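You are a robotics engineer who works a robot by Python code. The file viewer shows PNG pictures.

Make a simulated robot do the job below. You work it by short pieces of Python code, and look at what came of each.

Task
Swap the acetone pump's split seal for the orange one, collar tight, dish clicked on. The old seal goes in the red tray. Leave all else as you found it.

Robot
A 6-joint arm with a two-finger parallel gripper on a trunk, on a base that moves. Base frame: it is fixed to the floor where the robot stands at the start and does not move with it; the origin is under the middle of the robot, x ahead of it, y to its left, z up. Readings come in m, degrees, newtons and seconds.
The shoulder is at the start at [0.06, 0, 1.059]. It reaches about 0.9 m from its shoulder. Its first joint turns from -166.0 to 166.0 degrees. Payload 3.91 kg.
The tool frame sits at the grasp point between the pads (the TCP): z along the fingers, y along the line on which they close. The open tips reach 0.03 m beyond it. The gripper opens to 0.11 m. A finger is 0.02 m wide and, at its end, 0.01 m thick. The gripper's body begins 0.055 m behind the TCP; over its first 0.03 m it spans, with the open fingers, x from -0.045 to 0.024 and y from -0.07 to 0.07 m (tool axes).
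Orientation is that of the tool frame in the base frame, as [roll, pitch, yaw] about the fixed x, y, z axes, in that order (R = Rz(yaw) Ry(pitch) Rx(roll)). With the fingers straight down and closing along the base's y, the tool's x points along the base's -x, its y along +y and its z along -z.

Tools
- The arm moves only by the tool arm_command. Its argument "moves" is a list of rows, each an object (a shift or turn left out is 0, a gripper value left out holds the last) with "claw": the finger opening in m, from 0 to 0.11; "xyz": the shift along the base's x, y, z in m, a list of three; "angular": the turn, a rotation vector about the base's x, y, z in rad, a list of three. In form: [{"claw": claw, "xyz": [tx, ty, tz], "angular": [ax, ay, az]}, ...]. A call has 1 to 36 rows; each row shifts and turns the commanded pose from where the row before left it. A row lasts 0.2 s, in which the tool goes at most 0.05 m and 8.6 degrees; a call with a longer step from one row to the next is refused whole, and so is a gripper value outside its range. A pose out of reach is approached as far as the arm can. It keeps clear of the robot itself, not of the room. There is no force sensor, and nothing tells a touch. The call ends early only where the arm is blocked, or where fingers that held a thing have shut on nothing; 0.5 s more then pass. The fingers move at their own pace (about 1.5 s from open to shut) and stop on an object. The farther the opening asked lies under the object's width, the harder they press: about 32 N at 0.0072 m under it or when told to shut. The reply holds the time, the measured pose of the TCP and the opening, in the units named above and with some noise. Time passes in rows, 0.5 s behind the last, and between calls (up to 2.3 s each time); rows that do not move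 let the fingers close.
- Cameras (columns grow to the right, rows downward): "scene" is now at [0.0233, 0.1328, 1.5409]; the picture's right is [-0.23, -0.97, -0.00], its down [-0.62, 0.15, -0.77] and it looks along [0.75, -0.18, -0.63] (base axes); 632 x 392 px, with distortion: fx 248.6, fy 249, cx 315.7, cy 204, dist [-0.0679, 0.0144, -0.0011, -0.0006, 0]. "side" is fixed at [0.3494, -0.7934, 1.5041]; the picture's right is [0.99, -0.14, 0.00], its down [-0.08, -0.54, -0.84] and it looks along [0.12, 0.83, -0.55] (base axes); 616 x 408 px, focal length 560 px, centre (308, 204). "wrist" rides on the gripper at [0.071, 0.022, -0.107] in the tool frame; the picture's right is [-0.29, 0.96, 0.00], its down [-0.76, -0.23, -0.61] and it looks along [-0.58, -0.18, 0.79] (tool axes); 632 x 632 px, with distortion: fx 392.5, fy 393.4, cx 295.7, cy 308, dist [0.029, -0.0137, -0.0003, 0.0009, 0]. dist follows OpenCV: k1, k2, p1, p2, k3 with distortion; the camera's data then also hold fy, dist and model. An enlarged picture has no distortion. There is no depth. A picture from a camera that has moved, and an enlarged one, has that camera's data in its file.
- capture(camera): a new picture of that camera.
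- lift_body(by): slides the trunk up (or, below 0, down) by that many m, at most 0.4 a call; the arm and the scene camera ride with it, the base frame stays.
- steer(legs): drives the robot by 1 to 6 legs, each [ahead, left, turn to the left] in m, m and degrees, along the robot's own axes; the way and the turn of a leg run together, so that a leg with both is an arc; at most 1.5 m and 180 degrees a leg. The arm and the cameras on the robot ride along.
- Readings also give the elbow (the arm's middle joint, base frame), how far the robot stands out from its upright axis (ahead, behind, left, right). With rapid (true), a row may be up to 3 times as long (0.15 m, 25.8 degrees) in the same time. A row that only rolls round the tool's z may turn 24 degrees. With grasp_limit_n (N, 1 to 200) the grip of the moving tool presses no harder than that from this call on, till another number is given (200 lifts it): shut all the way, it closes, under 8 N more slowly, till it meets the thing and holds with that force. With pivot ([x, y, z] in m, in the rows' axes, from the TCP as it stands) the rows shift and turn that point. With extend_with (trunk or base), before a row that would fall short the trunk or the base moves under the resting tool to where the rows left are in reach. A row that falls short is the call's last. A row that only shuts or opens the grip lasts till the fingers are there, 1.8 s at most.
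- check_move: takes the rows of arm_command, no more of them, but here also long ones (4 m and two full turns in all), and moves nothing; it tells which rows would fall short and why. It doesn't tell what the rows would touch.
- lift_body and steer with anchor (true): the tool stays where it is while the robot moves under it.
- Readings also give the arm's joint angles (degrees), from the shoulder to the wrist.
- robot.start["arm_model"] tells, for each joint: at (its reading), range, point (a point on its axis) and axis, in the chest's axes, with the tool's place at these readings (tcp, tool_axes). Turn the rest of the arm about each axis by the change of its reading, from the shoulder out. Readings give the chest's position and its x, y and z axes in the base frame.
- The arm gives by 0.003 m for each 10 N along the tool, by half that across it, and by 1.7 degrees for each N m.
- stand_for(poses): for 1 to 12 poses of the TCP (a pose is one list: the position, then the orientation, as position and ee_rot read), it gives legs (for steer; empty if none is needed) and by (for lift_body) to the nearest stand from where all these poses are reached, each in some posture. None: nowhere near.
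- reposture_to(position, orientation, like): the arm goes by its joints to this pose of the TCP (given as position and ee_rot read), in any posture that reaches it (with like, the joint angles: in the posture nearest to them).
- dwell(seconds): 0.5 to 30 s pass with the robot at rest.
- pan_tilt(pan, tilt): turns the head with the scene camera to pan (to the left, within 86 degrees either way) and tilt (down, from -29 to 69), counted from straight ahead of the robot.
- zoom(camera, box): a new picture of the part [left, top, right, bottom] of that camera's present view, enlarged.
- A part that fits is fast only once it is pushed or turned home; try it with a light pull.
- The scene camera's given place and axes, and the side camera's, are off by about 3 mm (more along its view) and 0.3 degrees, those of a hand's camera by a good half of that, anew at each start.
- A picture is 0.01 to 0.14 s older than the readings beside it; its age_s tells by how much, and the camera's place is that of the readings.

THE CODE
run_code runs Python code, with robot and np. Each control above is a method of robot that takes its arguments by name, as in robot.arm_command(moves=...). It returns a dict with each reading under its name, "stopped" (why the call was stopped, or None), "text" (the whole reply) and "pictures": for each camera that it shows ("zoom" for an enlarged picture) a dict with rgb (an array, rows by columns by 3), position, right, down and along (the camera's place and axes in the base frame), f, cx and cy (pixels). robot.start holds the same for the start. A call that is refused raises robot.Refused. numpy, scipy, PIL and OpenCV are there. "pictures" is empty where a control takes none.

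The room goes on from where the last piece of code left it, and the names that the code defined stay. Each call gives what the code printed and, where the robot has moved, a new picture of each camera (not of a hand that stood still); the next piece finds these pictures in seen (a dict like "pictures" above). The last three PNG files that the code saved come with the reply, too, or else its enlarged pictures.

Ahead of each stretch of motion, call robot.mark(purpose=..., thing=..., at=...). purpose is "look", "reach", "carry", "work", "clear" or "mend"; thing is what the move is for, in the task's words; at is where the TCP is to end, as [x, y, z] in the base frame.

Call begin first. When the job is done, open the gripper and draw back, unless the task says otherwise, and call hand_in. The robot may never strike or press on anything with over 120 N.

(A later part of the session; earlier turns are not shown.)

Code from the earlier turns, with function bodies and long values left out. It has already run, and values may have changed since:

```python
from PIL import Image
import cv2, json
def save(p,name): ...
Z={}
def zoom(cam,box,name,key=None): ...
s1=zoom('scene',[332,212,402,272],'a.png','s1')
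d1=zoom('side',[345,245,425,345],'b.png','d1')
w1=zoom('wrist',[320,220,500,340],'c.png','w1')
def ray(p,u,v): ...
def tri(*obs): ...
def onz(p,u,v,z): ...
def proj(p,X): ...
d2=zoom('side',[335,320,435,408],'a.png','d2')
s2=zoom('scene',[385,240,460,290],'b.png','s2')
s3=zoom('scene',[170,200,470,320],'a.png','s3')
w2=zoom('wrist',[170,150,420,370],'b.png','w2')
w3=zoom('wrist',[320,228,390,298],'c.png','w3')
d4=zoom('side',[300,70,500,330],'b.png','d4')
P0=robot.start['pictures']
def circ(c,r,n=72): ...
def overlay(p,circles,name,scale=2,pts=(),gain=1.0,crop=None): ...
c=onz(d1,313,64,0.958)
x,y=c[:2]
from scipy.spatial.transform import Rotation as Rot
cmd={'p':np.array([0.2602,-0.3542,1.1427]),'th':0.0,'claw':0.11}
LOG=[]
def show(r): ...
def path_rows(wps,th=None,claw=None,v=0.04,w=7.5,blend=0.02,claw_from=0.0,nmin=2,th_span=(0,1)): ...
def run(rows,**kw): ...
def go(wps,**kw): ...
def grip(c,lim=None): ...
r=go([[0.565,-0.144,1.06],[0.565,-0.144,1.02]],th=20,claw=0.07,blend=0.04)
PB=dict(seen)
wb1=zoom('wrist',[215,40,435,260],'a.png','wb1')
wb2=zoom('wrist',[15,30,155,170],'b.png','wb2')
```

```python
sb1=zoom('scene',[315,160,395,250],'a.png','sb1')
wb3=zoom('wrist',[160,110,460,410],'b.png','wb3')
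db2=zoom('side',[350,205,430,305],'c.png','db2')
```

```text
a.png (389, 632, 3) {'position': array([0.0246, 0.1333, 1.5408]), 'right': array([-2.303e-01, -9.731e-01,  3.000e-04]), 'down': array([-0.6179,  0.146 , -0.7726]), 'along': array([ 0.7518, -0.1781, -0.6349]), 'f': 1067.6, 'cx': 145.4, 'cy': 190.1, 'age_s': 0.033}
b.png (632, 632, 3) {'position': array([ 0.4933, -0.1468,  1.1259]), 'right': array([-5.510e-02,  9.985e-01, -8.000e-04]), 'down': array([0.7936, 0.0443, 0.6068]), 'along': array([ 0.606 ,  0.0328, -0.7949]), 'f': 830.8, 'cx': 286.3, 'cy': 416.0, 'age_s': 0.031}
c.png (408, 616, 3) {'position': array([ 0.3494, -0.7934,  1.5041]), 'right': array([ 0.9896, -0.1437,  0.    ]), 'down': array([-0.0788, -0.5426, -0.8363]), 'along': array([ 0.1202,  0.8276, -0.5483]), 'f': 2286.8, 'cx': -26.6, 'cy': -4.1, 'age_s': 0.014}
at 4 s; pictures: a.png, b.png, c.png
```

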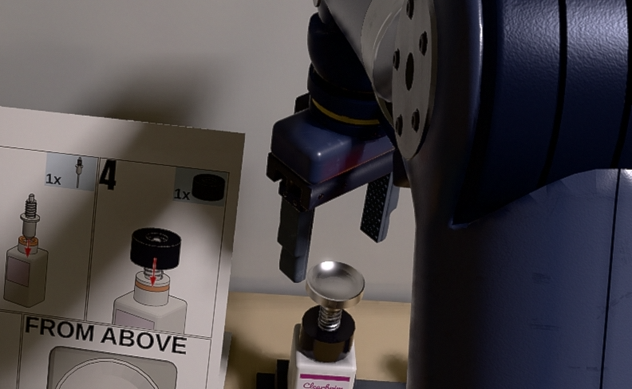

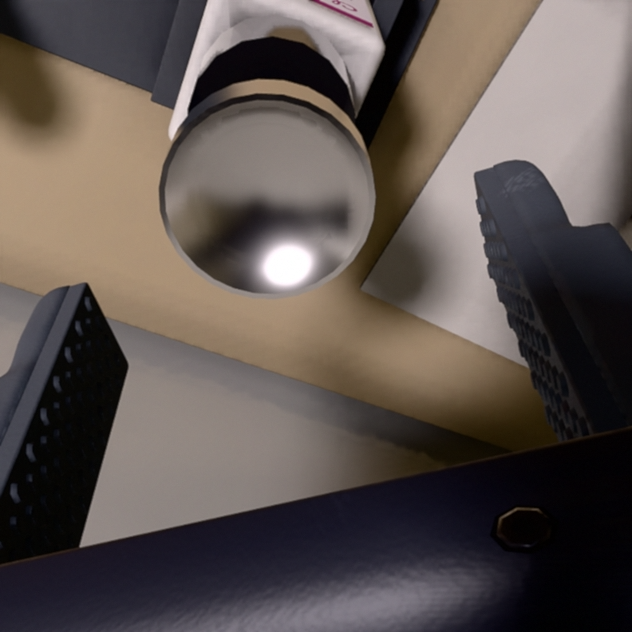

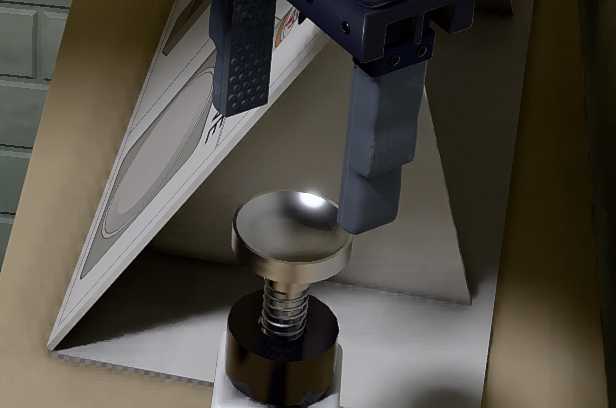

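```python
from scipy.optimize import least_squares
from scipy.ndimage import map_coordinates, gaussian_filter
# wrist mount (nominal), refined from the start picture
pw=P0['wrist'];Rt0=np.diag([-1.,1,-1])
Rc_t=Rt0.T@np.stack([pw['right'],pw['down'],pw['along']],1)
U,_,Vt=np.linalg.svd(Rc_t);Rc_t=U@Vt;print(Rc_t.round(4))
# make 'right' exactly horizontal in the tool frame
r_=Rc_t[:,0].copy();r_[2]=0;r_/=np.linalg.norm(r_);a_=Rc_t[:,2]-r_*(Rc_t[:,2]@r_);a_/=np.linalg.norm(a_);Rc_t=np.stack([r_,np.cross(a_,r_),a_],1)
tc_t=np.array([0.0708,0.0216,-0.1068])
def camR(p):
    U,_,Vt=np.linalg.svd(np.stack([p['right'],p['down'],p['along']],1));return U@Vt
def toolpose(p):
    R=camR(p)@Rc_t.T;return np.array(p['position'])-R@tc_t,R
print(toolpose(pw)[0],toolpose(wb1)[0])
def which(p):
    q=np.array(p['position'])
    return 'side' if abs(q[1]+0.7934)<1e-3 else ('scene' if q[0]<0.1 and q[2]>1.35 else 'wrist')
CAL={'side':np.zeros(6),'scene':np.zeros(6),'wrist':np.zeros(6)}
def cor(p,C=None):
    if p.get('cor'): return p
    c=(C or CAL)[which(p)];R=camR(p);R2=R@Rot.from_rotvec(c[3:]).as_matrix()
    q=dict(p);q['position']=np.array(p['position'])+R@c[:3];q['right'],q['down'],q['along']=R2.T;q['cor']=True;return q
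def edges(p,c,r,arc=(0,360),n=48,w=5,sig=1.0,minmag=2):
    t=np.radians(np.linspace(arc[0],arc[1],n,endpoint=False))
    f=lambda t:proj(p,np.stack([c[0]+r*np.cos(t),c[1]+r*np.sin(t),np.full(len(t),c[2])],1))
    a=f(t);tg=f(t+1e-3)-a;tg/=np.linalg.norm(tg,axis=1)[:,None];nr=np.stack([tg[:,1],-tg[:,0]],1)
    im=gaussian_filter(p['rgb'].astype(float),(sig,sig,0));s=np.arange(-w,w+.01,.25);out=[]
    for q,m in zip(a,nr):
        L=q+s[:,None]*m
        if L.min()<1 or L[:,0].max()>im.shape[1]-2 or L[:,1].max()>im.shape[0]-2: continue
        v=np.stack([map_coordinates(im[...,k],[L[:,1],L[:,0]],order=1) for k in range(3)],1)
        g=gaussian_filter(np.linalg.norm(np.gradient(v,.25,axis=0),axis=1),2);i=g.argmax()
        if 1<i<len(s)-2 and g[i]>minmag: out.append(L[i])
    return np.array(out)
def circ_res(p,E,c,r):
    x=(E[:,0]-p['cx'])/p['f'];y=(E[:,1]-p['cy'])/p['f']
    d=np.array(p['along'])+x[:,None]*np.array(p['right'])+y[:,None]*np.array(p['down']);o=np.array(p['position'])
    X=o+d*((c[2]-o[2])/d[:,2])[:,None];t=np.arctan2(X[:,1]-c[1],X[:,0]-c[0])
    f=lambda t:proj(p,np.stack([c[0]+r*np.cos(t),c[1]+r*np.sin(t),np.full(len(t),c[2])],1))
    a=f(t);tg=f(t+1e-3)-a;tg/=np.linalg.norm(tg,axis=1)[:,None]
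    return (E-a)[:,0]*tg[:,1]-(E-a)[:,1]*tg[:,0]
def fit_z(p,E,z):
    E=np.array(E,float);X=np.array([onz(p,u,v,z) for u,v in E])
    A=np.c_[2*X[:,:2],np.ones(len(X))];s=np.linalg.lstsq(A,(X[:,:2]**2).sum(1),rcond=None)[0]
    s=least_squares(lambda q:circ_res(p,E,[q[0],q[1],z],q[2]),[s[0],s[1],np.sqrt(s[2]+s[0]**2+s[1]**2)],loss='soft_l1',x_scale=1e-3)
    return np.array([s.x[0],s.x[1],z]),s.x[2]
def ring(p,seed,z,w=4,**k):
    c,r=fit_z(p,seed,z);E=edges(p,c,r,w=w,**k);c,r=fit_z(p,E,z);E=edges(p,c,r,w=max(2,w/2),**k);c,r=fit_z(p,E,z)
    e=circ_res(p,E,c,r);E=E[abs(e)<1.5];print('ring',c.round(4),round(r,4),len(E),e.std().round(2));return E
CO={'dish':[(wb1,ring(wb1,[(59,460),(200,326),(353,470),(215,604)],.958)),(d1,ring(d1,[(252.5,60),(308,26),(373.5,66),(316,100)],.958,w=3)),(s1,ring(s1,[(222,82),(262,54.5),(307,88),(268,113.5)],.958,w=3))],
 'tubeo':[(wb2,ring(wb2,[(71,262),(160,170),(340,355),(255,452)],.897)),(d2,ring(d2,[(275,133),(322,99),(371,137),(325,172)],.897,w=3))],
 'tubei':[(wb2,ring(wb2,[(104,275),(172,207),(309,345),(245,422)],.897)),(d2,ring(d2,[(287,133),(322,107),(360,137),(325,163)],.897,w=3)),(s1,ring(s1,[(452,158),(470,145),(493,162),(474,174)],.897,w=3))],
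 'sealo':[(w3,ring(w3,[(222,355),(335,260),(437,345),(325,441)],.815)),(s2,ring(s2,[(208,172),(236,152),(274,183),(247,203)],.815,w=3))]}
PO={'sc1':[(s1,487,336),(w1,314,259),(d2,155,368.5)],'sc2':[(s1,160,312.5),(wb1,419,183)],
'pFR':[(s1,505,353),(w1,291,232),(d2,122,398)],'pBR':[(s1,484,243),(w1,254,404)],'pFL':[(s1,148,329),(wb1,458,153),(d1,200,268.3)],
'kFR':[(wb1,134,47),(s1,303,297.5),(d1,197,368)],'kFL':[(wb1,403,170),(s1,179,290),(d1,213,251.3)],'kBR':[(wb1,48,336),(d1,368.7,389)],
'cb':[(wb1,334,594),(d1,498,268)],'cTR':[(sb1,245,133),(d4,348,175)],'cBR':[(s3,333,225),(d1,69,184),(PB['wrist'],481,14)]}
TA,TB=toolpose(pw),toolpose(wb1)
# finger tip corners: (picture, tool pose, sign x, y, u, v)
FO=[(wb3,TB,1,-.035,86,283),(wb3,TB,-1,-.035,128,366),(wb3,TB,1,.035,474,173),(db2,TB,1,.035,224,116),(db2,TB,-1,.035,267,104),
(sb1,TB,1,-.035,376,242),(sb1,TB,-1,-.035,360,231),(pw,TA,1,-.055,155.5,258),(pw,TA,-1,-.055,177,294),(pw,TA,1,.055,443,177)]
def BA(verbose=True):
    names=list(PO);cn=list(CO)
    x0=np.r_[np.zeros(18),0.01,0,0.03,np.concatenate([tri(*PO[k])[0] for k in names])]
    for k in cn:
        c,r=fit_z(CO[k][0][0],CO[k][0][1],Z0[k]);x0=np.r_[x0,c,r]
    def res(x,dbg=False):
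        C={'side':x[:6],'scene':x[6:12],'wrist':x[12:18]};o=[]
        for k,m in(('side',1),('scene',1),('wrist',.55)): o+=list(C[k]/(m*np.array([.002,.002,.004,.004,.004,.004])))
        o+=[(x[18]-.01)/.001,x[19]/.001,(x[20]-.03)/.0004]
        for i,k in enumerate(names):
            for p,u,v in PO[k]:
                e=proj(cor(p,C),x[21+3*i:24+3*i])[0]-[u,v];o+=list(e/1.2)
                if dbg and abs(e).max()>1.5:print(k,which(p),e.round(1))
        for p,T,sx,y,u,v in FO:
            e=proj(cor(p,C),T[0]+T[1]@[sx*x[18],y+np.sign(y)*x[19],x[20]])[0]-[u,v];o+=list(e/1.2)
            if dbg and abs(e).max()>1.5:print('finger',which(p),e.round(1))
        j=21+3*len(names)
        for i,k in enumerate(cn):
            for p,E in CO[k]:
                e=circ_res(cor(p,C),E,x[j+4*i:j+4*i+3],x[j+4*i+3]);o+=list(e/1.8)
                if dbg and np.sqrt((e**2).mean())>.8:print(k,which(p),np.sqrt((e**2).mean()).round(2))
        return np.array(o)
    s=least_squares(res,x0,x_scale=1e-3,loss='soft_l1');x=s.x;res(x,verbose)
    sd=np.sqrt(np.diag(np.linalg.inv(s.jac.T@s.jac)))
    CAL.update({'side':x[:6],'scene':x[6:12],'wrist':x[12:18]})
    for k in CAL:print(k,(CAL[k][:3]*1e3).round(1),np.degrees(CAL[k][3:]).round(2))
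    print('finger',x[18:21].round(4));out={}
    for i,k in enumerate(names):out[k]=x[21+3*i:24+3*i];print(k,out[k].round(4))
    j=21+3*len(names)
    for i,k in enumerate(cn):out[k]=x[j+4*i:j+4*i+4];print(k,out[k].round(4),(sd[j+4*i:j+4*i+4]*1e3).round(2))
    return out
Z0={'dish':.958,'tubeo':.897,'tubei':.897,'sealo':.815}
M=BA()
```

```text
[[-2.891e-01 -7.606e-01 -5.813e-01]
 [ 9.573e-01 -2.294e-01 -1.760e-01]
 [ 5.000e-04 -6.074e-01  7.944e-01]]
[ 0.26048342 -0.35425487  1.14270012] [ 0.56715291 -0.14301819  1.01905018]
ring [ 0.5648 -0.1472  0.958 ] 0.0229 46 0.39
ring [ 0.5655 -0.1433  0.958 ] 0.0225 25 0.64
ring [ 0.5724 -0.1482  0.958 ] 0.0219 39 0.51
ring [ 0.5396 -0.2666  0.897 ] 0.0146 46 0.28
ring [ 0.5411 -0.2641  0.897 ] 0.0146 47 0.21
ring [ 0.5397 -0.2666  0.897 ] 0.0111 48 0.21
ring [ 0.5411 -0.2641  0.897 ] 0.0111 48 0.08
ring [ 0.5477 -0.2671  0.897 ] 0.011 48 0.05
ring [ 0.4668 -0.3347  0.815 ] 0.015 47 0.3
ring [ 0.4753 -0.3368  0.815 ] 0.015 45 0.21
kFR scene [-1.3  2.4]
kFL scene [2.  1.7]
finger scene [-0.6 -1.6]
dish scene 1.2
side [-0.1  0.8  0.2] [0.07 0.08 0.07]
scene [ 0.9  0.1 -3.8] [-0.12  0.06  0.2 ]
wrist [0.1 0.4 1.1] [-0.28 -0.19 -0.02]
finger [0.0096 0.0009 0.03  ]
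sc1 [ 0.4921 -0.2706  0.804 ]
sc2 [ 0.5508 -0.0967  0.8035]
pFR [ 0.4805 -0.2768  0.8001]
pBR [ 0.5553 -0.3018  0.8016]
pFL [ 0.5436 -0.0874  0.8016]
kFR [ 0.5227 -0.1683  0.8285]
kFL [ 0.5439 -0.1048  0.8286]
kBR [ 0.5865 -0.19    0.8292]
cb [ 0.6718 -0.1054  0.8015]
cTR [ 0.6348 -0.0905  1.063 ]
cBR [ 0.4958 -0.0274  0.8036]
dish [ 0.5651 -0.1475  0.9614  0.0224] [0.38 0.14 0.8  0.09]
tubeo [ 0.5412 -0.2659  0.899   0.0145] [0.5  0.46 0.88 0.05]
tubei [ 0.5412 -0.266   0.8991  0.011 ] [0.5  0.46 0.88 0.04]
sealo [ 0.4703 -0.3372  0.8143  0.0151] [0.95 0.61 1.26 0.05]
at 4 s; pictures: none, as the robot has not moved
```

```python
for i in range(4):
    q=robot.capture(camera='wrist');print({k:v for k,v in q.items() if k not in('pictures',)},{k:v for k,v in q['pictures']['wrist'].items() if k in('position','along','right')})
print(robot.start['text'])
```

```text
{'stopped': None, 'text': 'taken', 'taken': ''} {'position': array([ 0.4933, -0.1468,  1.1259]), 'right': array([-5.510e-02,  9.985e-01, -8.000e-04]), 'along': array([ 0.606 ,  0.0328, -0.7949])}
{'stopped': None, 'text': 'taken', 'taken': ''} {'position': array([ 0.4933, -0.1468,  1.1259]), 'right': array([-5.510e-02,  9.985e-01, -8.000e-04]), 'along': array([ 0.606 ,  0.0328, -0.7949])}
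{'stopped': None, 'text': 'taken', 'taken': ''} {'position': array([ 0.4933, -0.1468,  1.1259]), 'right': array([-5.510e-02,  9.985e-01, -8.000e-04]), 'along': array([ 0.606 ,  0.0328, -0.7949])}
{'stopped': None, 'text': 'taken', 'taken': ''} {'position': array([ 0.4933, -0.1468,  1.1259]), 'right': array([-5.510e-02,  9.985e-01, -8.000e-04]), 'along': array([ 0.606 ,  0.0328, -0.7949])}
clock: 0.0
position: [0.2597, -0.3543, 1.1426]
ee_rot: [180.0, 0.0, 180.0]
grip_width: 0.1101
joint angles: [60.4, 16.7, 0.0, 79.8, 0.0, 83.5, -60.4]
elbow: [0.0986, -0.0667, 1.4173]
trunk travel left (down, up): [-0.499, 0.091]
robot x, y, heading: [0.0019, -0.0004, 0.0]
stands out: [0.313, 0.296, 0.296, 0.424]
chest position: [0.0003, 0.0003, 1.0586]
chest axes: [[1.0, 0.0, -0.0001], [0.0, 1.0, 0.0002], [0.0001, -0.0002, 1.0]]
head pan, tilt: [-13.3, 39.4]
at 4 s; pictures: none, as the robot has not moved
```

```python
AX=np.array([0.5651,-0.1475]);TU=np.array([0.5412,-0.266])
def zat(p,u,v,c,r,near=True):
    o,d=ray(cor(p),u,v);a=d[:2]@d[:2];b=2*d[:2]@(o[:2]-c[:2]);cc=((o[:2]-c[:2])**2).sum()-r*r
    D=max(0,b*b-4*a*cc);t=(-b+(-1 if near else 1)*np.sqrt(D))/(2*a);return round(float(o[2]+t*d[2]),4)
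def rat(p,u,v,c):
    o,d=ray(cor(p),u,v);t=d[:2]@(c[:2]-o[:2])/(d[:2]@d[:2]);X=o+t*d;e=X[:2]-c[:2]
    return round(float((d[0]*e[1]-d[1]*e[0])/np.linalg.norm(d[:2])),4),round(float(X[2]),4)
f=lambda u,v:(160+u/3-.33,v/3-.33)
print('rim bottom',zat(d1,*f(460,361),AX,.0224))
print('collar r',rat(d1,*f(263,480),AX),rat(d1,*f(598,500),AX))
print('collar top',zat(d1,*f(440,595),AX,.0213),'bottom',zat(d1,*f(430,728),AX,.0213),zat(wb1,232,250,AX,.0213),zat(wb1,236,223,AX,.0213))
print('hub r',rat(d1,*f(380,355),AX),rat(d1,*f(514,365),AX),'hub bottom',zat(d1,*f(440,391),AX,.0085))
print('spring r',rat(d1,*f(366,420),AX),rat(d1,*f(506,430),AX))
print('plate bottom',zat(w1,291,229,M['pFR'],0),zat(d2,122,405,M['pFR'],0))
overlay(cor(d1),[((*AX,.9614),.0224),((*AX,.9525),.0224),((*AX,.9145),.0213),((*AX,.892),.0213)],'a.png',3,gain=1.6,crop=(200,0,420,280))
```

```text
rim bottom 0.9526
collar r (0.0214, 0.911) (-0.0214, 0.9142)
collar top 0.9132 bottom 0.8905 0.9126 0.8914
hub r (0.0079, 0.9335) (-0.009, 0.9344) hub bottom 0.9358
spring r (0.0089, 0.9226) (-0.0088, 0.9236)
plate bottom 0.7984 0.7963
at 4 s; pictures: a.png
```

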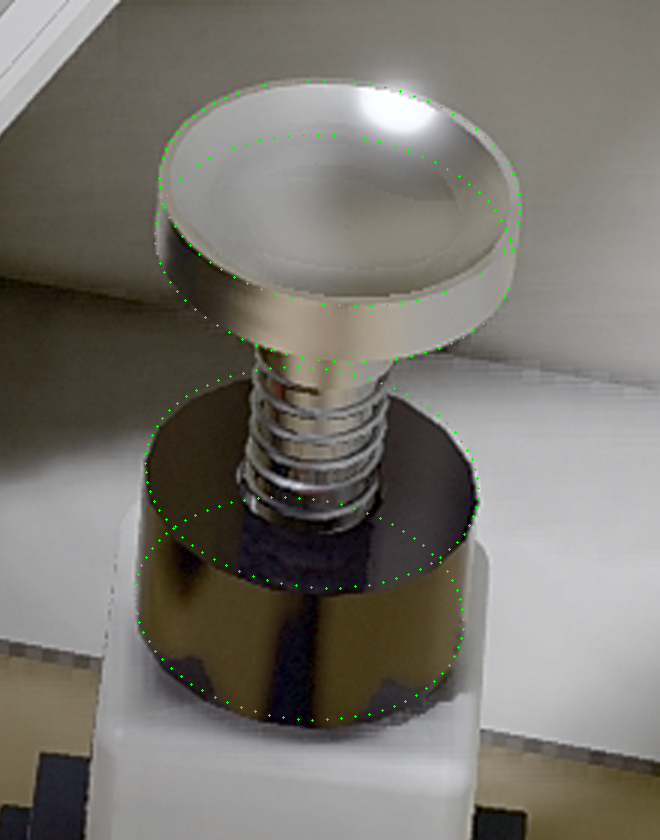

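```python
def true():
    p=robot.capture(camera='wrist')['pictures']['wrist'];t,R=toolpose(p)
    e=Rot.from_matrix(R@Rt0.T).as_euler('xyz',degrees=True);print('true',t.round(4),'tilt/yaw',e.round(2),'err',((t-cmd['p'])*1e3).round(1));return t
cmd['p']=true()
r=go([[*AX,0.976]],nmin=4)
true()
r=grip(0.0)
true()
a=zoom('side',[345,235,425,335],'a.png');b=zoom('wrist',[190,110,410,330],'b.png','dish_held0')
```

```text
true [ 0.5672 -0.143   1.0191] tilt/yaw [-0.03  0.05 19.96] err [ 2.2  1.  -0.9]
{'stopped': None, 'clock': 4.8, 'position': [0.5636, -0.1481, 0.9762], 'ee_rot': [-179.9, -0.1, -160.0], 'grip_width': 0.0699, 'joint angles': [16.5, 43.2, 0.0, 70.5, 0.0, 66.2, -36.5], 'chest position': [0.0017, 0.0006, 1.0585], 'robot x, y, heading': [0.0019, -0.0004, 0.0]} cmd [ 0.5651 -0.1475  0.976 ] 20.0
true [ 0.5627 -0.1478  0.9777] tilt/yaw [ 0.   -0.15 19.96] err [-2.4 -0.3  1.7]
{'stopped': None, 'clock': 6.0, 'position': [0.5639, -0.1478, 0.9765], 'ee_rot': [-179.9, -0.2, -160.0], 'grip_width': 0.0437, 'joint angles': [16.4, 43.3, 0.0, 70.3, 0.0, 66.5, -36.4], 'chest position': [0.0017, 0.0006, 1.0585], 'robot x, y, heading': [0.0019, -0.0004, 0.0]} cmd [ 0.5651 -0.1475  0.976 ] 20.0
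true [ 0.5633 -0.147   0.976 ] tilt/yaw [ 0.04  0.1  19.95] err [-1.8  0.5 -0. ]
a.png (408, 616, 3) {'position': array([ 0.3494, -0.7934,  1.5041]), 'right': array([ 0.9896, -0.1437,  0.    ]), 'down': array([-0.0788, -0.5426, -0.8363]), 'along': array([ 0.1202,  0.8276, -0.5483]), 'f': 2286.8, 'cx': -6.2, 'cy': -126.5, 'age_s': 0.02}
b.png (632, 632, 3) {'position': array([ 0.4896, -0.1509,  1.0829]), 'right': array([-5.480e-02,  9.985e-01,  1.000e-04]), 'down': array([0.7944, 0.0435, 0.6059]), 'along': array([ 0.605 ,  0.0334, -0.7956]), 'f': 1130.3, 'cx': 303.9, 'cy': 566.9, 'age_s': 0.037}
at 6 s; pictures: scene, wrist, side, a.png, b.png
```

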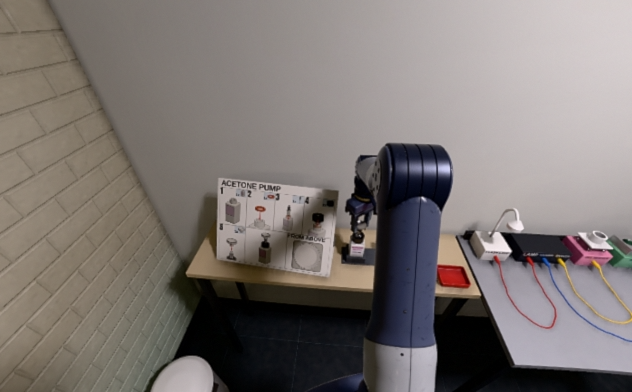

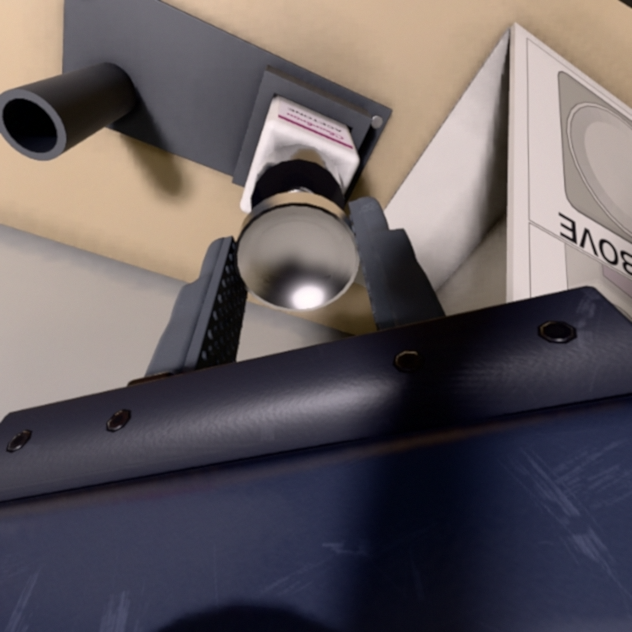

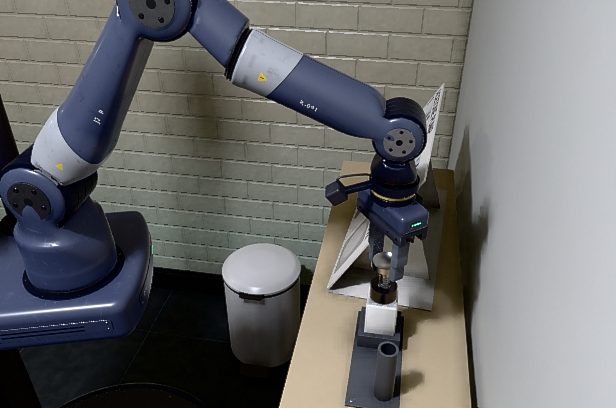

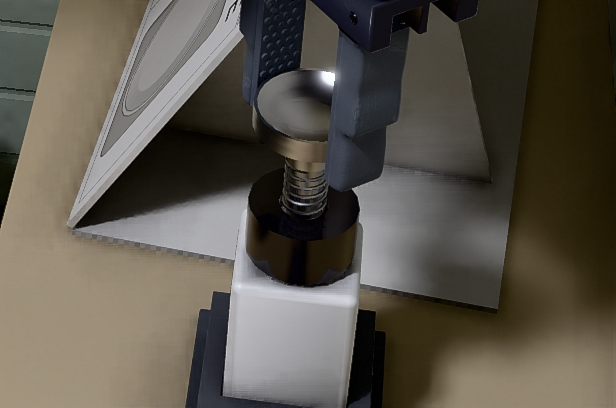

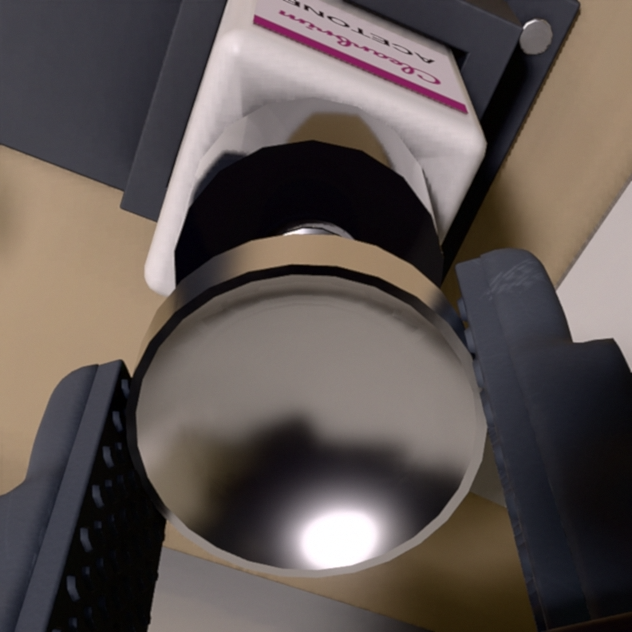

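```python
PC=dict(seen)
wc1=zoom('wrist',[220,50,410,240],'a.png','wc1')
wc2=zoom('wrist',[0,40,140,180],'b.png','wc2')
for k in('sc2','pFL','kFR','kFL','kBR'):print(k,proj(cor(wc1),M[k]).round(1))
overlay(cor(wc2),[(M['tubeo'][:3],M['tubeo'][3]),(M['tubei'][:3],M['tubei'][3])],'b.png',1)
overlay(cor(Z['dish_held0']),[(M['dish'][:3],M['dish'][3]),((*AX,.913),.0213)],'c.png',1)
```

```text
a.png (632, 632, 3) {'position': array([ 0.4896, -0.1509,  1.0829]), 'right': array([-5.480e-02,  9.985e-01,  1.000e-04]), 'down': array([0.7944, 0.0435, 0.6059]), 'along': array([ 0.605 ,  0.0334, -0.7956]), 'f': 1309.8, 'cx': 252.1, 'cy': 853.7, 'age_s': 0.037}
b.png (632, 632, 3) {'position': array([ 0.4896, -0.1509,  1.0829]), 'right': array([-5.480e-02,  9.985e-01,  1.000e-04]), 'down': array([0.7944, 0.0435, 0.6059]), 'along': array([ 0.605 ,  0.0334, -0.7956]), 'f': 1793.3, 'cx': 1335.6, 'cy': 1207.1, 'age_s': 0.037}
sc2 [[512.1 247.2]]
pFL [[564.  208.3]]
kFR [[141.6  79.2]]
kFL [[495.9 237.2]]
kBR [[ 30.4 446.5]]
at 6 s; pictures: a.png, b.png, c.png
```

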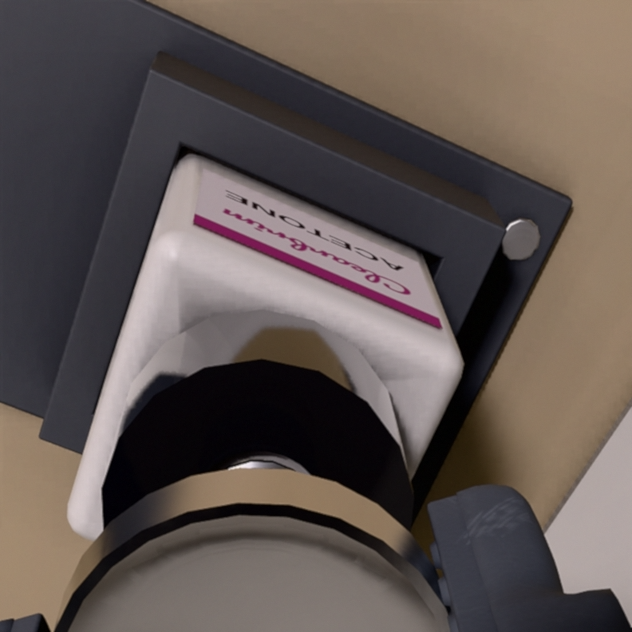

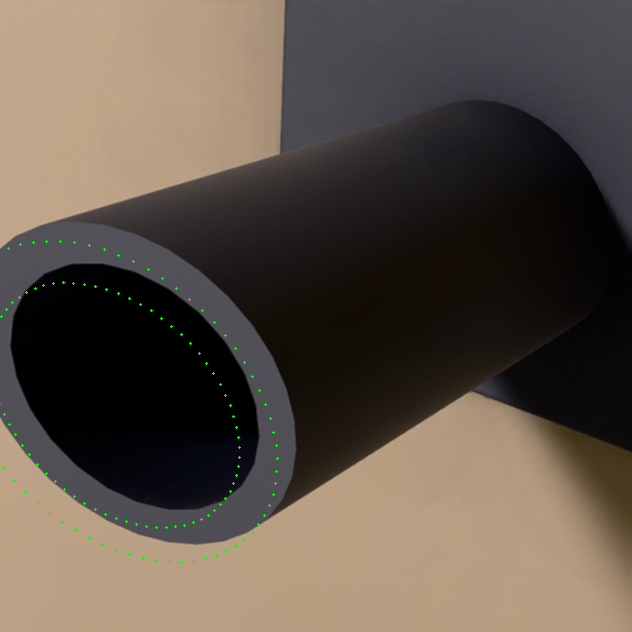

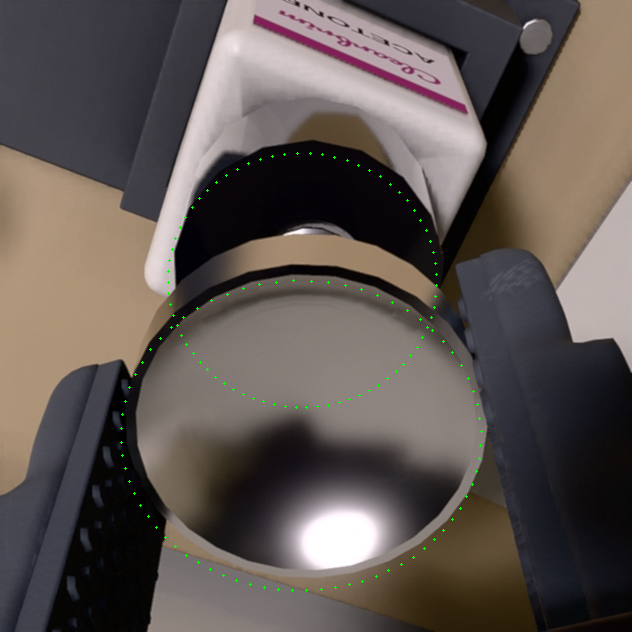

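```python
cmd['p']=np.array([0.5637,-0.1477,0.9765])
def Rth(th): return Rot.from_euler('z',th,degrees=True).as_matrix()@Rt0
ST={}  # station key (camera place) -> dict(p,th,sig,d)
key=lambda p:tuple(np.round(p['position'],4))
def station(p,pos=None,th=None,sig=.0004):
    if key(p) not in ST: ST[key(p)]={'p':np.array(cmd['p'] if pos is None else pos,float),'th':cmd['th'] if th is None else th,'sig':sig,'d':np.zeros(6)}
station(pw,[0.26,-0.3541,1.1427],0,.0007);station(wb1,[0.5658,-0.1432,1.0196],20,.0003);station(wc1,sig=.0005)
def stpose(p,C=None):
    s=ST[key(p)];d=(C or {}).get(key(p),s['d'])
    return s['p']+d[:3],Rot.from_rotvec(d[3:]).as_matrix()@Rth(s['th'])
def cor(p,C=None):
    if p.get('cor'): return p
    w=which(p);c=(C or CAL)[w]
    if w=='wrist':
        t,Rt=stpose(p,C);R=Rt@Rc_t;o=t+Rt@tc_t
    else: R=camR(p);o=np.array(p['position'])
    R2=R@Rot.from_rotvec(c[3:]).as_matrix()
    q=dict(p);q['position']=o+R@c[:3];q['right'],q['down'],q['along']=R2.T;q['cor']=True;return q
def zoom(cam,box,name,k=None):
    z=robot.zoom(camera=cam,box=box)['pictures']['zoom']
    if name: save(z,name)
    Z[k or name]=z
    if cam=='wrist': station(z)
    return z
dh=Z['dish_held0'];dc=zoom('side',[345,235,425,335],None,'dc')
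CO['dish'].append((dh,ring(dh,[(126,420),(305,265),(487,420),(310,577)],.961)))
CO['tubeo'].append((wc2,ring(wc2,[(10,236),(80,222),(296,440),(200,544)],.899)))
CO['tubei'].append((wc2,ring(wc2,[(10,345),(90,263),(258,435),(185,509)],.899)))
for k,uv in dict(sc2=(520,240),pFL=(572,201),kFR=(151,69),kFL=(504,229),kBR=(39,437)).items():PO[k].append((wc1,*uv))
FO=[(wb3,wb3,1,-.035,86,283),(wb3,wb3,-1,-.035,128,366),(wb3,wb3,1,.035,474,173),(db2,wb3,1,.035,224,116),(db2,wb3,-1,.035,267,104),
(sb1,wb3,1,-.035,376,242),(sb1,wb3,-1,-.035,360,231),(pw,pw,1,-.055,155.5,258),(pw,pw,-1,-.055,177,294),(pw,pw,1,.055,443,177),
(dh,dh,1,-.02185,122,360),(dh,dh,1,.02185,456,265),(wb1,wb1,1,.035,488,434)]
def BA(verbose=True):
    names=list(PO);cn=list(CO)
    sk=list(dict.fromkeys([key(o[0]) for L in list(PO.values())+list(CO.values()) for o in L if which(o[0])=='wrist']+[key(f[1]) for f in FO]))
    x0=np.r_[CAL['side'],CAL['scene'],CAL['wrist'],0.01,0,0.03,np.concatenate([tri(*[(cor(p),u,v) for p,u,v in PO[k]])[0] for k in names])]
    for k in cn:
        c,r=fit_z(cor(CO[k][0][0]),CO[k][0][1],Z0[k]);x0=np.r_[x0,c,r]
    js=len(x0);x0=np.r_[x0,np.zeros(6*len(sk))]
    def res(x,dbg=False):
        C={'side':x[:6],'scene':x[6:12],'wrist':x[12:18]};o=[]
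        for k,m in(('side',1),('scene',1),('wrist',.55)): o+=list(C[k]/(m*np.array([.002,.002,.004,.004,.004,.004])))
        for i,k in enumerate(sk):
            C[k]=x[js+6*i:js+6*i+6];o+=list(C[k]/np.array([ST[k]['sig']]*3+[.0015]*3))
        o+=[(x[18]-.01)/.001,x[19]/.001,(x[20]-.03)/.0004]
        memo={}
        def cc(p):
            if id(p) not in memo: memo[id(p)]=cor(p,C)
            return memo[id(p)]
        for i,k in enumerate(names):
            for p,u,v in PO[k]:
                e=proj(cc(p),x[21+3*i:24+3*i])[0]-[u,v];o+=list(e/1.2)
                if dbg and abs(e).max()>1.5:print(k,which(p),e.round(1))
        for p,ps,sx,y,u,v in FO:
            T=stpose(ps,C);e=proj(cc(p),T[0]+T[1]@[sx*x[18],y+np.sign(y)*x[19],x[20]])[0]-[u,v];o+=list(e/1.2)
            if dbg and abs(e).max()>1.5:print('finger',which(p),e.round(1))
        j=21+3*len(names)
        for i,k in enumerate(cn):
            for p,E in CO[k]:
                e=circ_res(cc(p),E,x[j+4*i:j+4*i+3],x[j+4*i+3]);o+=list(e/1.8)
                if dbg and np.sqrt((e**2).mean())>.8:print(k,which(p),np.sqrt((e**2).mean()).round(2))
        return np.array(o)
    s=least_squares(res,x0,x_scale=1e-3,loss='soft_l1',max_nfev=30);x=s.x;res(x,verbose)
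    sd=np.sqrt(np.diag(np.linalg.inv(s.jac.T@s.jac)))
    CAL.update({'side':x[:6],'scene':x[6:12],'wrist':x[12:18]})
    for k in CAL:print(k,(CAL[k][:3]*1e3).round(1),np.degrees(CAL[k][3:]).round(2))
    for i,k in enumerate(sk):ST[k]['d']=x[js+6*i:js+6*i+6];print('st',ST[k]['p'].round(4),ST[k]['th'],(ST[k]['d'][:3]*1e3).round(1),np.degrees(ST[k]['d'][3:]).round(2))
    print('finger',x[18:21].round(4));out={}
    for i,k in enumerate(names):out[k]=x[21+3*i:24+3*i];print(k,out[k].round(4))
    j=21+3*len(names)
    for i,k in enumerate(cn):out[k]=x[j+4*i:j+4*i+4];print(k,out[k].round(4),(sd[j+4*i:j+4*i+4]*1e3).round(2))
    return out
M=BA()
```

```text
ring [ 0.5618 -0.1467  0.961 ] 0.0223 42 0.52
ring [ 0.5377 -0.2632  0.899 ] 0.0144 37 0.26
ring [ 0.5377 -0.2632  0.899 ] 0.011 48 0.22
kFR scene [-1.2  2.8]
kFL scene [1.9 1.9]
finger scene [-0.6 -1.6]
dish scene 1.31
side [-0.4  0.9 -0.2] [0.08 0.03 0.08]
scene [ 1.4 -0.  -3.8] [-0.16  0.06  0.24]
wrist [0.1 0.9 1.4] [-0.14 -0.19 -0.01]
st [ 0.26   -0.3541  1.1427] 0 [ 0.2 -0.2  0.1] [-0.02 -0.03 -0.01]
st [ 0.5658 -0.1432  1.0196] 20 [ 0.1  0.1 -0.2] [ 0.04 -0.06  0.01]
st [ 0.5637 -0.1477  0.9765] 20.0 [-0.3  0.   1.2] [-0.3   0.05 -0.02]
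finger [0.0096 0.0008 0.03  ]
sc1 [ 0.491  -0.2705  0.8042]
sc2 [ 0.5495 -0.0968  0.8041]
pFR [ 0.4794 -0.2768  0.8003]
pBR [ 0.5542 -0.3017  0.8018]
pFL [ 0.5424 -0.0875  0.802 ]
kFR [ 0.5214 -0.1683  0.8288]
kFL [ 0.5427 -0.1048  0.8289]
kBR [ 0.5853 -0.1899  0.8294]
cb [ 0.6706 -0.1052  0.8017]
cTR [ 0.6336 -0.0907  1.0634]
cBR [ 0.4945 -0.0273  0.804 ]
dish [ 0.5639 -0.1476  0.9619  0.0224] [0.46 0.28 0.86 0.09]
tubeo [ 0.5401 -0.2658  0.8992  0.0145] [0.53 0.5  0.95 0.05]
tubei [ 0.5401 -0.2659  0.8993  0.0111] [0.53 0.5  0.95 0.04]
sealo [ 0.4693 -0.337   0.8145  0.015 ] [0.92 0.71 1.39 0.06]
at 6 s; pictures: 042_zoom.png
```

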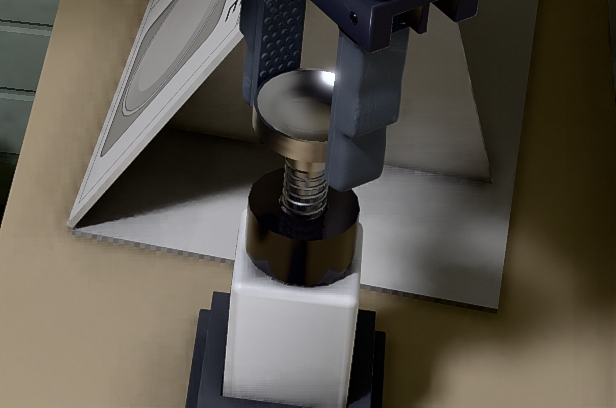

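```python
AX=np.array([0.5639,-0.1476]);TU=np.array([0.5401,-0.2659])
robot.mark(purpose='work',thing='dish',at=[0.5637,-0.1477,1.0])
r=go([[0.5637,-0.1477,0.9985]],v=0.005)
a=zoom('side',[345,235,425,335],'a.png','dd');b=zoom('wrist',[190,110,410,330],'b.png','dish_held1')
```

```text
{'stopped': None, 'clock': 7.7, 'position': [0.5632, -0.148, 1.0012], 'ee_rot': [-179.9, -0.2, -160.0], 'grip_width': 0.0437, 'joint angles': [16.4, 41.7, 0.0, 68.7, 0.0, 69.6, -36.5], 'chest position': [0.0017, 0.0006, 1.0585], 'robot x, y, heading': [0.0019, -0.0004, 0.0]} cmd [ 0.5637 -0.1477  0.9985] 20.0
at 8 s; pictures: scene, wrist, side, a.png, b.png
```

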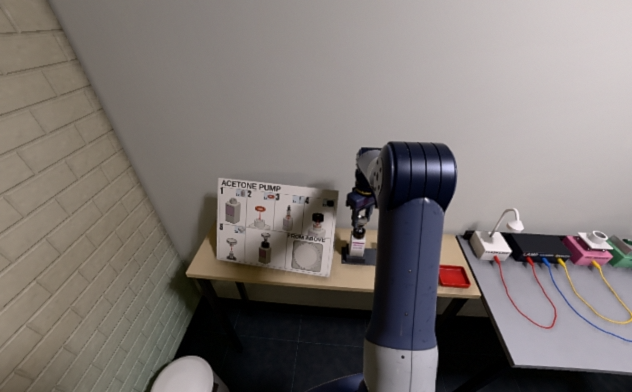

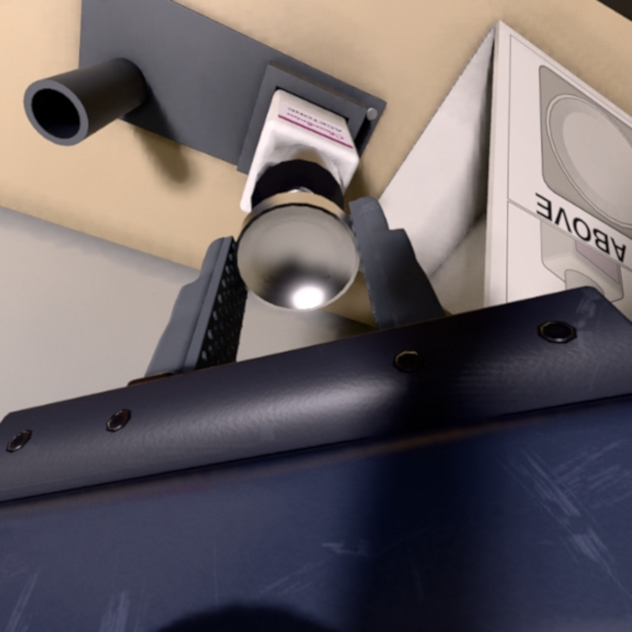

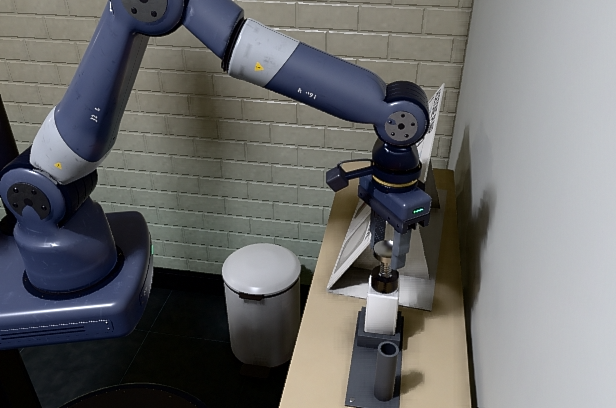

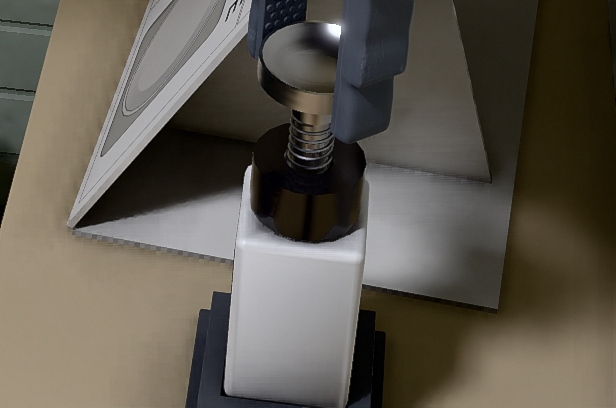

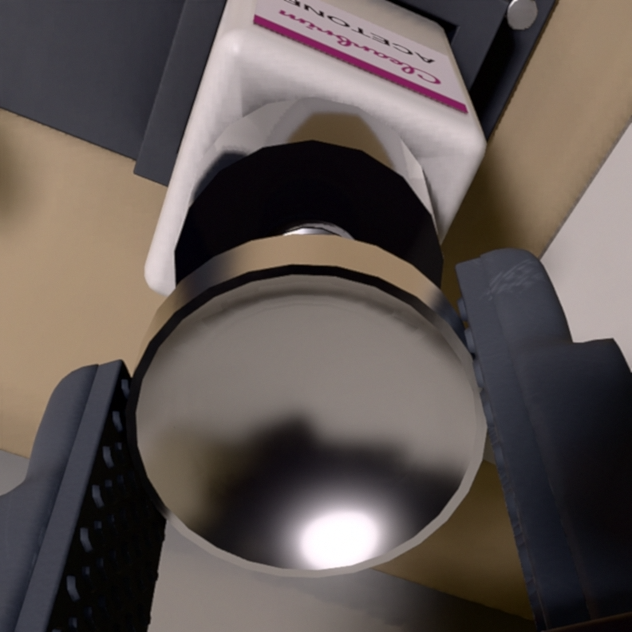

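```python
a1,a2=onz(cor(wc1),181,143,.829),onz(cor(wc1),442,258,.829);print('pocket inner',a1,a2,np.linalg.norm(a1-a2))
print('bottle half widths',rat(d1,*f(192,1000),AX),rat(d1,*f(568,1050),AX),rat(d1,*f(213,760),AX),rat(d1,*f(595,800),AX))
wd1=zoom('wrist',[220,50,410,240],'a.png','wd1')
wd2=zoom('wrist',[10,40,150,180],None,'wd2')
dd2=zoom('side',[350,295,415,350],None,'dd2');overlay(dd2,[],'b.png',2,gain=1.8)
sd2=zoom('scene',[338,225,378,265],None,'sd2');overlay(sd2,[],'c.png',2,gain=1.8)
for k in('sc2','pFL','kFR','kFL','kBR'):print(k,proj(cor(wd1),M[k]).round(1))
def shift(pa,pb,box,search=70):
    g=lambda p:cv2.cvtColor(p['rgb'],cv2.COLOR_RGB2GRAY).astype(np.float32)
    A=g(pa)[box[1]:box[3],box[0]:box[2]];B=g(pb);x0,y0=max(0,box[0]-search),max(0,box[1]-search)
    m=cv2.matchTemplate(B[y0:box[3]+search,x0:box[2]+search],A,cv2.TM_CCOEFF_NORMED);j,i=np.unravel_index(m.argmax(),m.shape)
    sp=lambda a,b,c:0.5*(a-c)/(a-2*b+c)
    di=sp(*m[j,i-1:i+2]) if 0<i<m.shape[1]-1 else 0;dj=sp(*m[j-1:j+2,i]) if 0<j<m.shape[0]-1 else 0
    return round(float(x0+i+di-box[0]),2),round(float(y0+j+dj-box[1]),2),round(float(m.max()),2)
print('collar in wrist',shift(dh,Z['dish_held1'],(230,110,420,200),10),'dish',shift(dh,Z['dish_held1'],(200,240,420,310),10))
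print('side: finger',shift(dc,Z['dd'],(335,110,400,192)),'bottle before/after grip',shift(d1,dc,(225,200,365,270)))
```

```text
pocket inner [ 0.5321 -0.163   0.829 ] [ 0.5481 -0.1152  0.829 ] 0.05040674558032884
bottle half widths (0.0255, 0.8172) (-0.0257, 0.8168) (0.0251, 0.8619) (-0.0254, 0.8631)
sc2 [[500.8 213.5]]
pFL [[549.4 176.6]]
kFR [[154.4  50.9]]
kFL [[484.5 200.9]]
kBR [[ 48.4 399.8]]
collar in wrist (0.13, -0.18, 1.0) dish (-0.02, -0.02, 1.0)
side: finger (7.12, -47.78, 0.91) bottle before/after grip (0.33, 40.94, 0.95)
at 8 s; pictures: a.png, b.png, c.png
```

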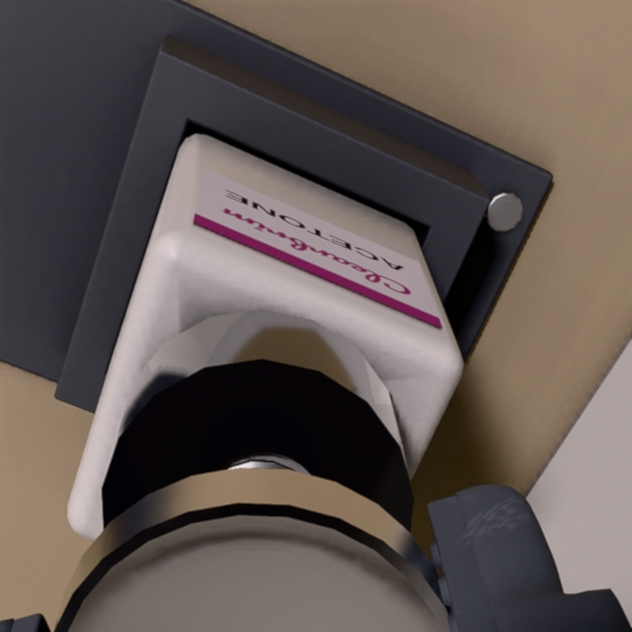

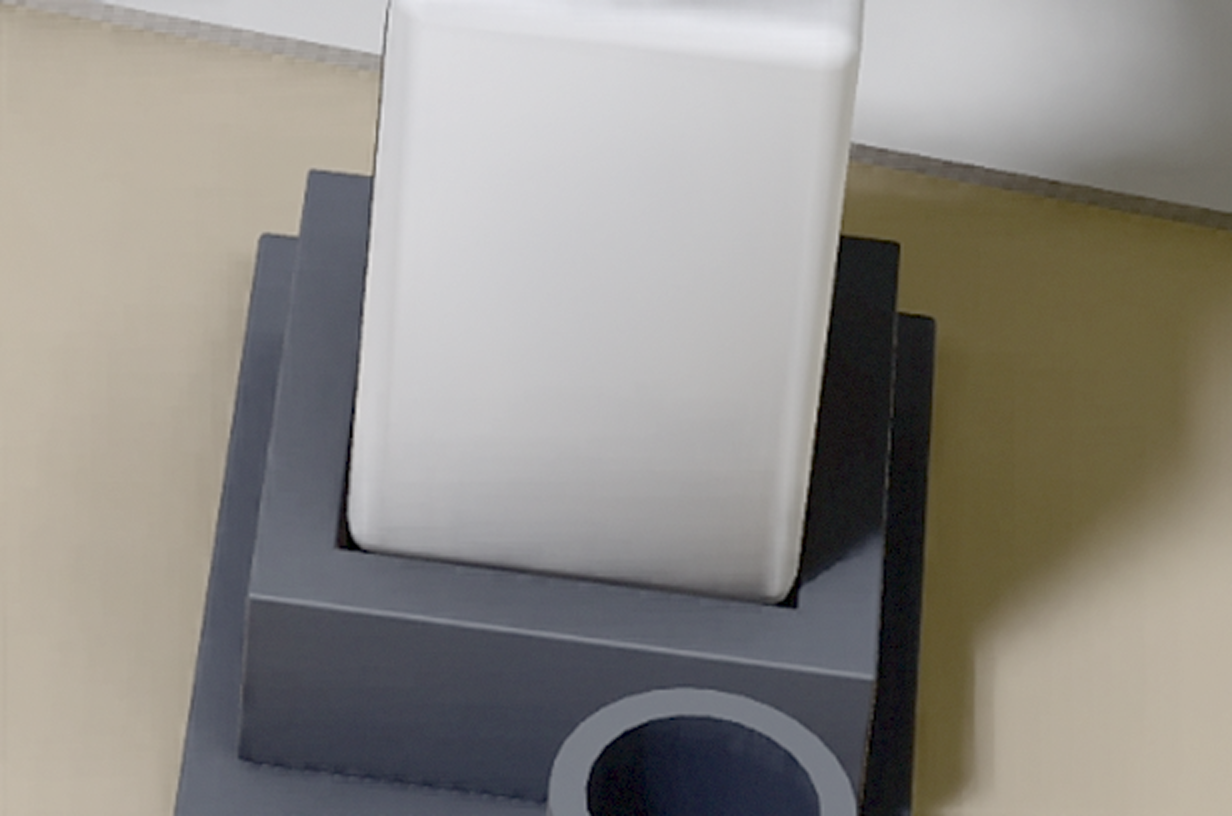

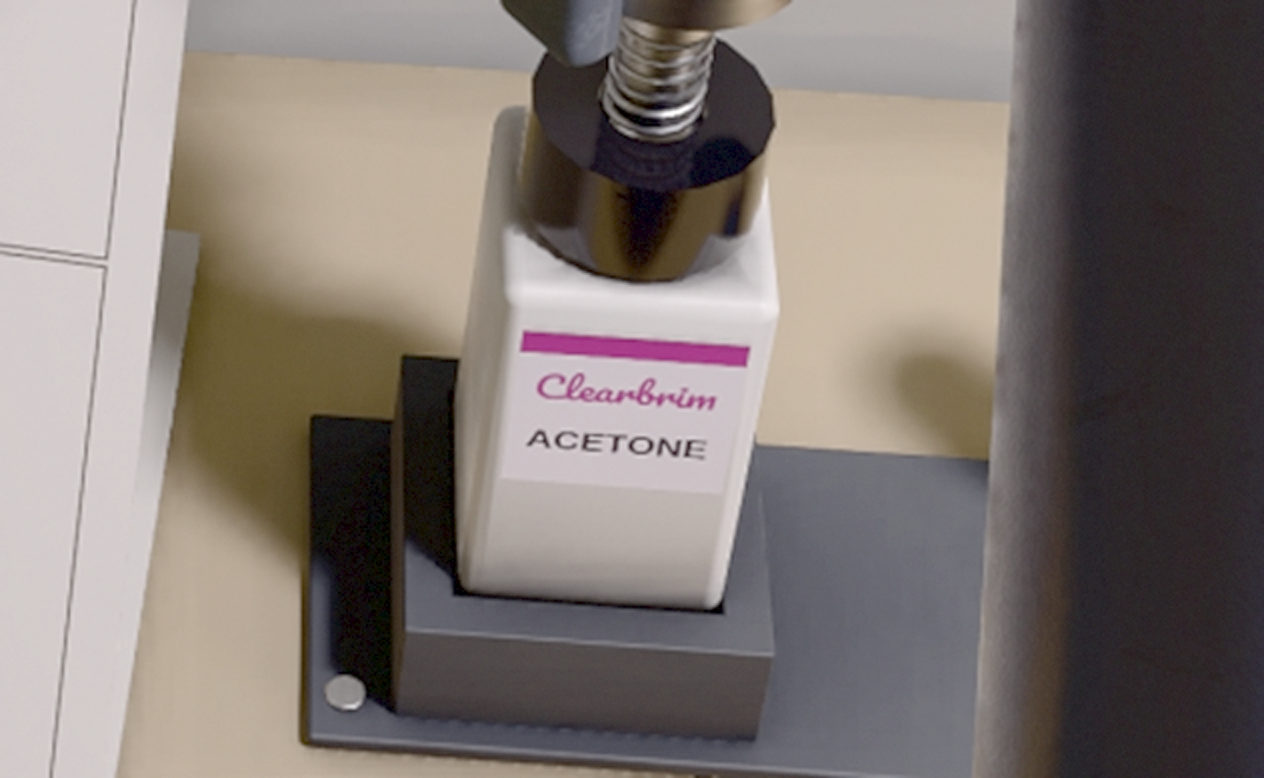

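```python
robot.mark(purpose='mend',thing='acetone pump bottle',at=[0.5637,-0.1477,0.9765])
r=go([[0.5637,-0.1477,0.9905]],v=0.004)
t=zoom('side',[345,235,425,335],None,'t');s_=shift(dc,t,(335,110,400,192));print('finger',s_,'collar',shift(dc,t,(245,215,365,290)))
if s_[1]>-35:
    r=go([[0.5637,-0.1477,0.9765]],v=0.005)
    t=zoom('side',[345,235,425,335],None,'t');print('finger',shift(dc,t,(335,110,400,192)),'collar',shift(dc,t,(245,215,365,290)))
    robot.mark(purpose='work',thing='dish',at=[0.5637,-0.1477,0.995])
    r=go([cmd['p']],th=15,w=2)
de=zoom('side',[345,235,425,335],'a.png','de');we=zoom('wrist',[220,50,410,240],'b.png','we');we2=zoom('wrist',[190,110,410,330],'c.png','we2')
print('label',shift(wc1,we,(190,205,445,330),30),'screw',shift(wc1,we,(500,190,580,265),60))
```

```text
{'stopped': None, 'clock': 8.7, 'position': [0.5623, -0.1484, 0.9915], 'ee_rot': [-179.9, -0.2, -160.0], 'grip_width': 0.0437, 'joint angles': [16.4, 42.3, 0.0, 69.3, 0.0, 68.5, -36.4], 'chest position': [0.0017, 0.0006, 1.0585], 'robot x, y, heading': [0.0019, -0.0004, 0.0]} cmd [ 0.5637 -0.1477  0.9905] 20.0
finger (4.09, -31.02, 0.86) collar (2.77, -28.36, 0.97)
{'stopped': None, 'clock': 9.9, 'position': [0.5629, -0.1473, 0.9784], 'ee_rot': [180.0, -0.1, -160.0], 'grip_width': 0.0437, 'joint angles': [16.5, 43.2, 0.0, 70.2, 0.1, 66.6, -36.6], 'chest position': [0.0017, 0.0006, 1.0585], 'robot x, y, heading': [0.0019, -0.0004, 0.0]} cmd [ 0.5637 -0.1477  0.9765] 20.0
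finger (-0.24, -1.93, 0.99) collar (-0.5, -1.78, 0.99)
{'stopped': None, 'clock': 11.1, 'position': [0.5634, -0.147, 0.9779], 'ee_rot': [179.9, -0.2, -165.2], 'grip_width': 0.0437, 'joint angles': [16.5, 43.4, 0.0, 70.0, 0.0, 66.8, -31.3], 'chest position': [0.0017, 0.0006, 1.0585], 'robot x, y, heading': [0.0019, -0.0004, 0.0]} cmd [ 0.5637 -0.1477  0.9765] 15.0
label (1.84, 1.16, 0.78) screw (-5.03, -25.68, 0.95)
at 11 s; pictures: scene, wrist, side, a.png, b.png, c.png
```

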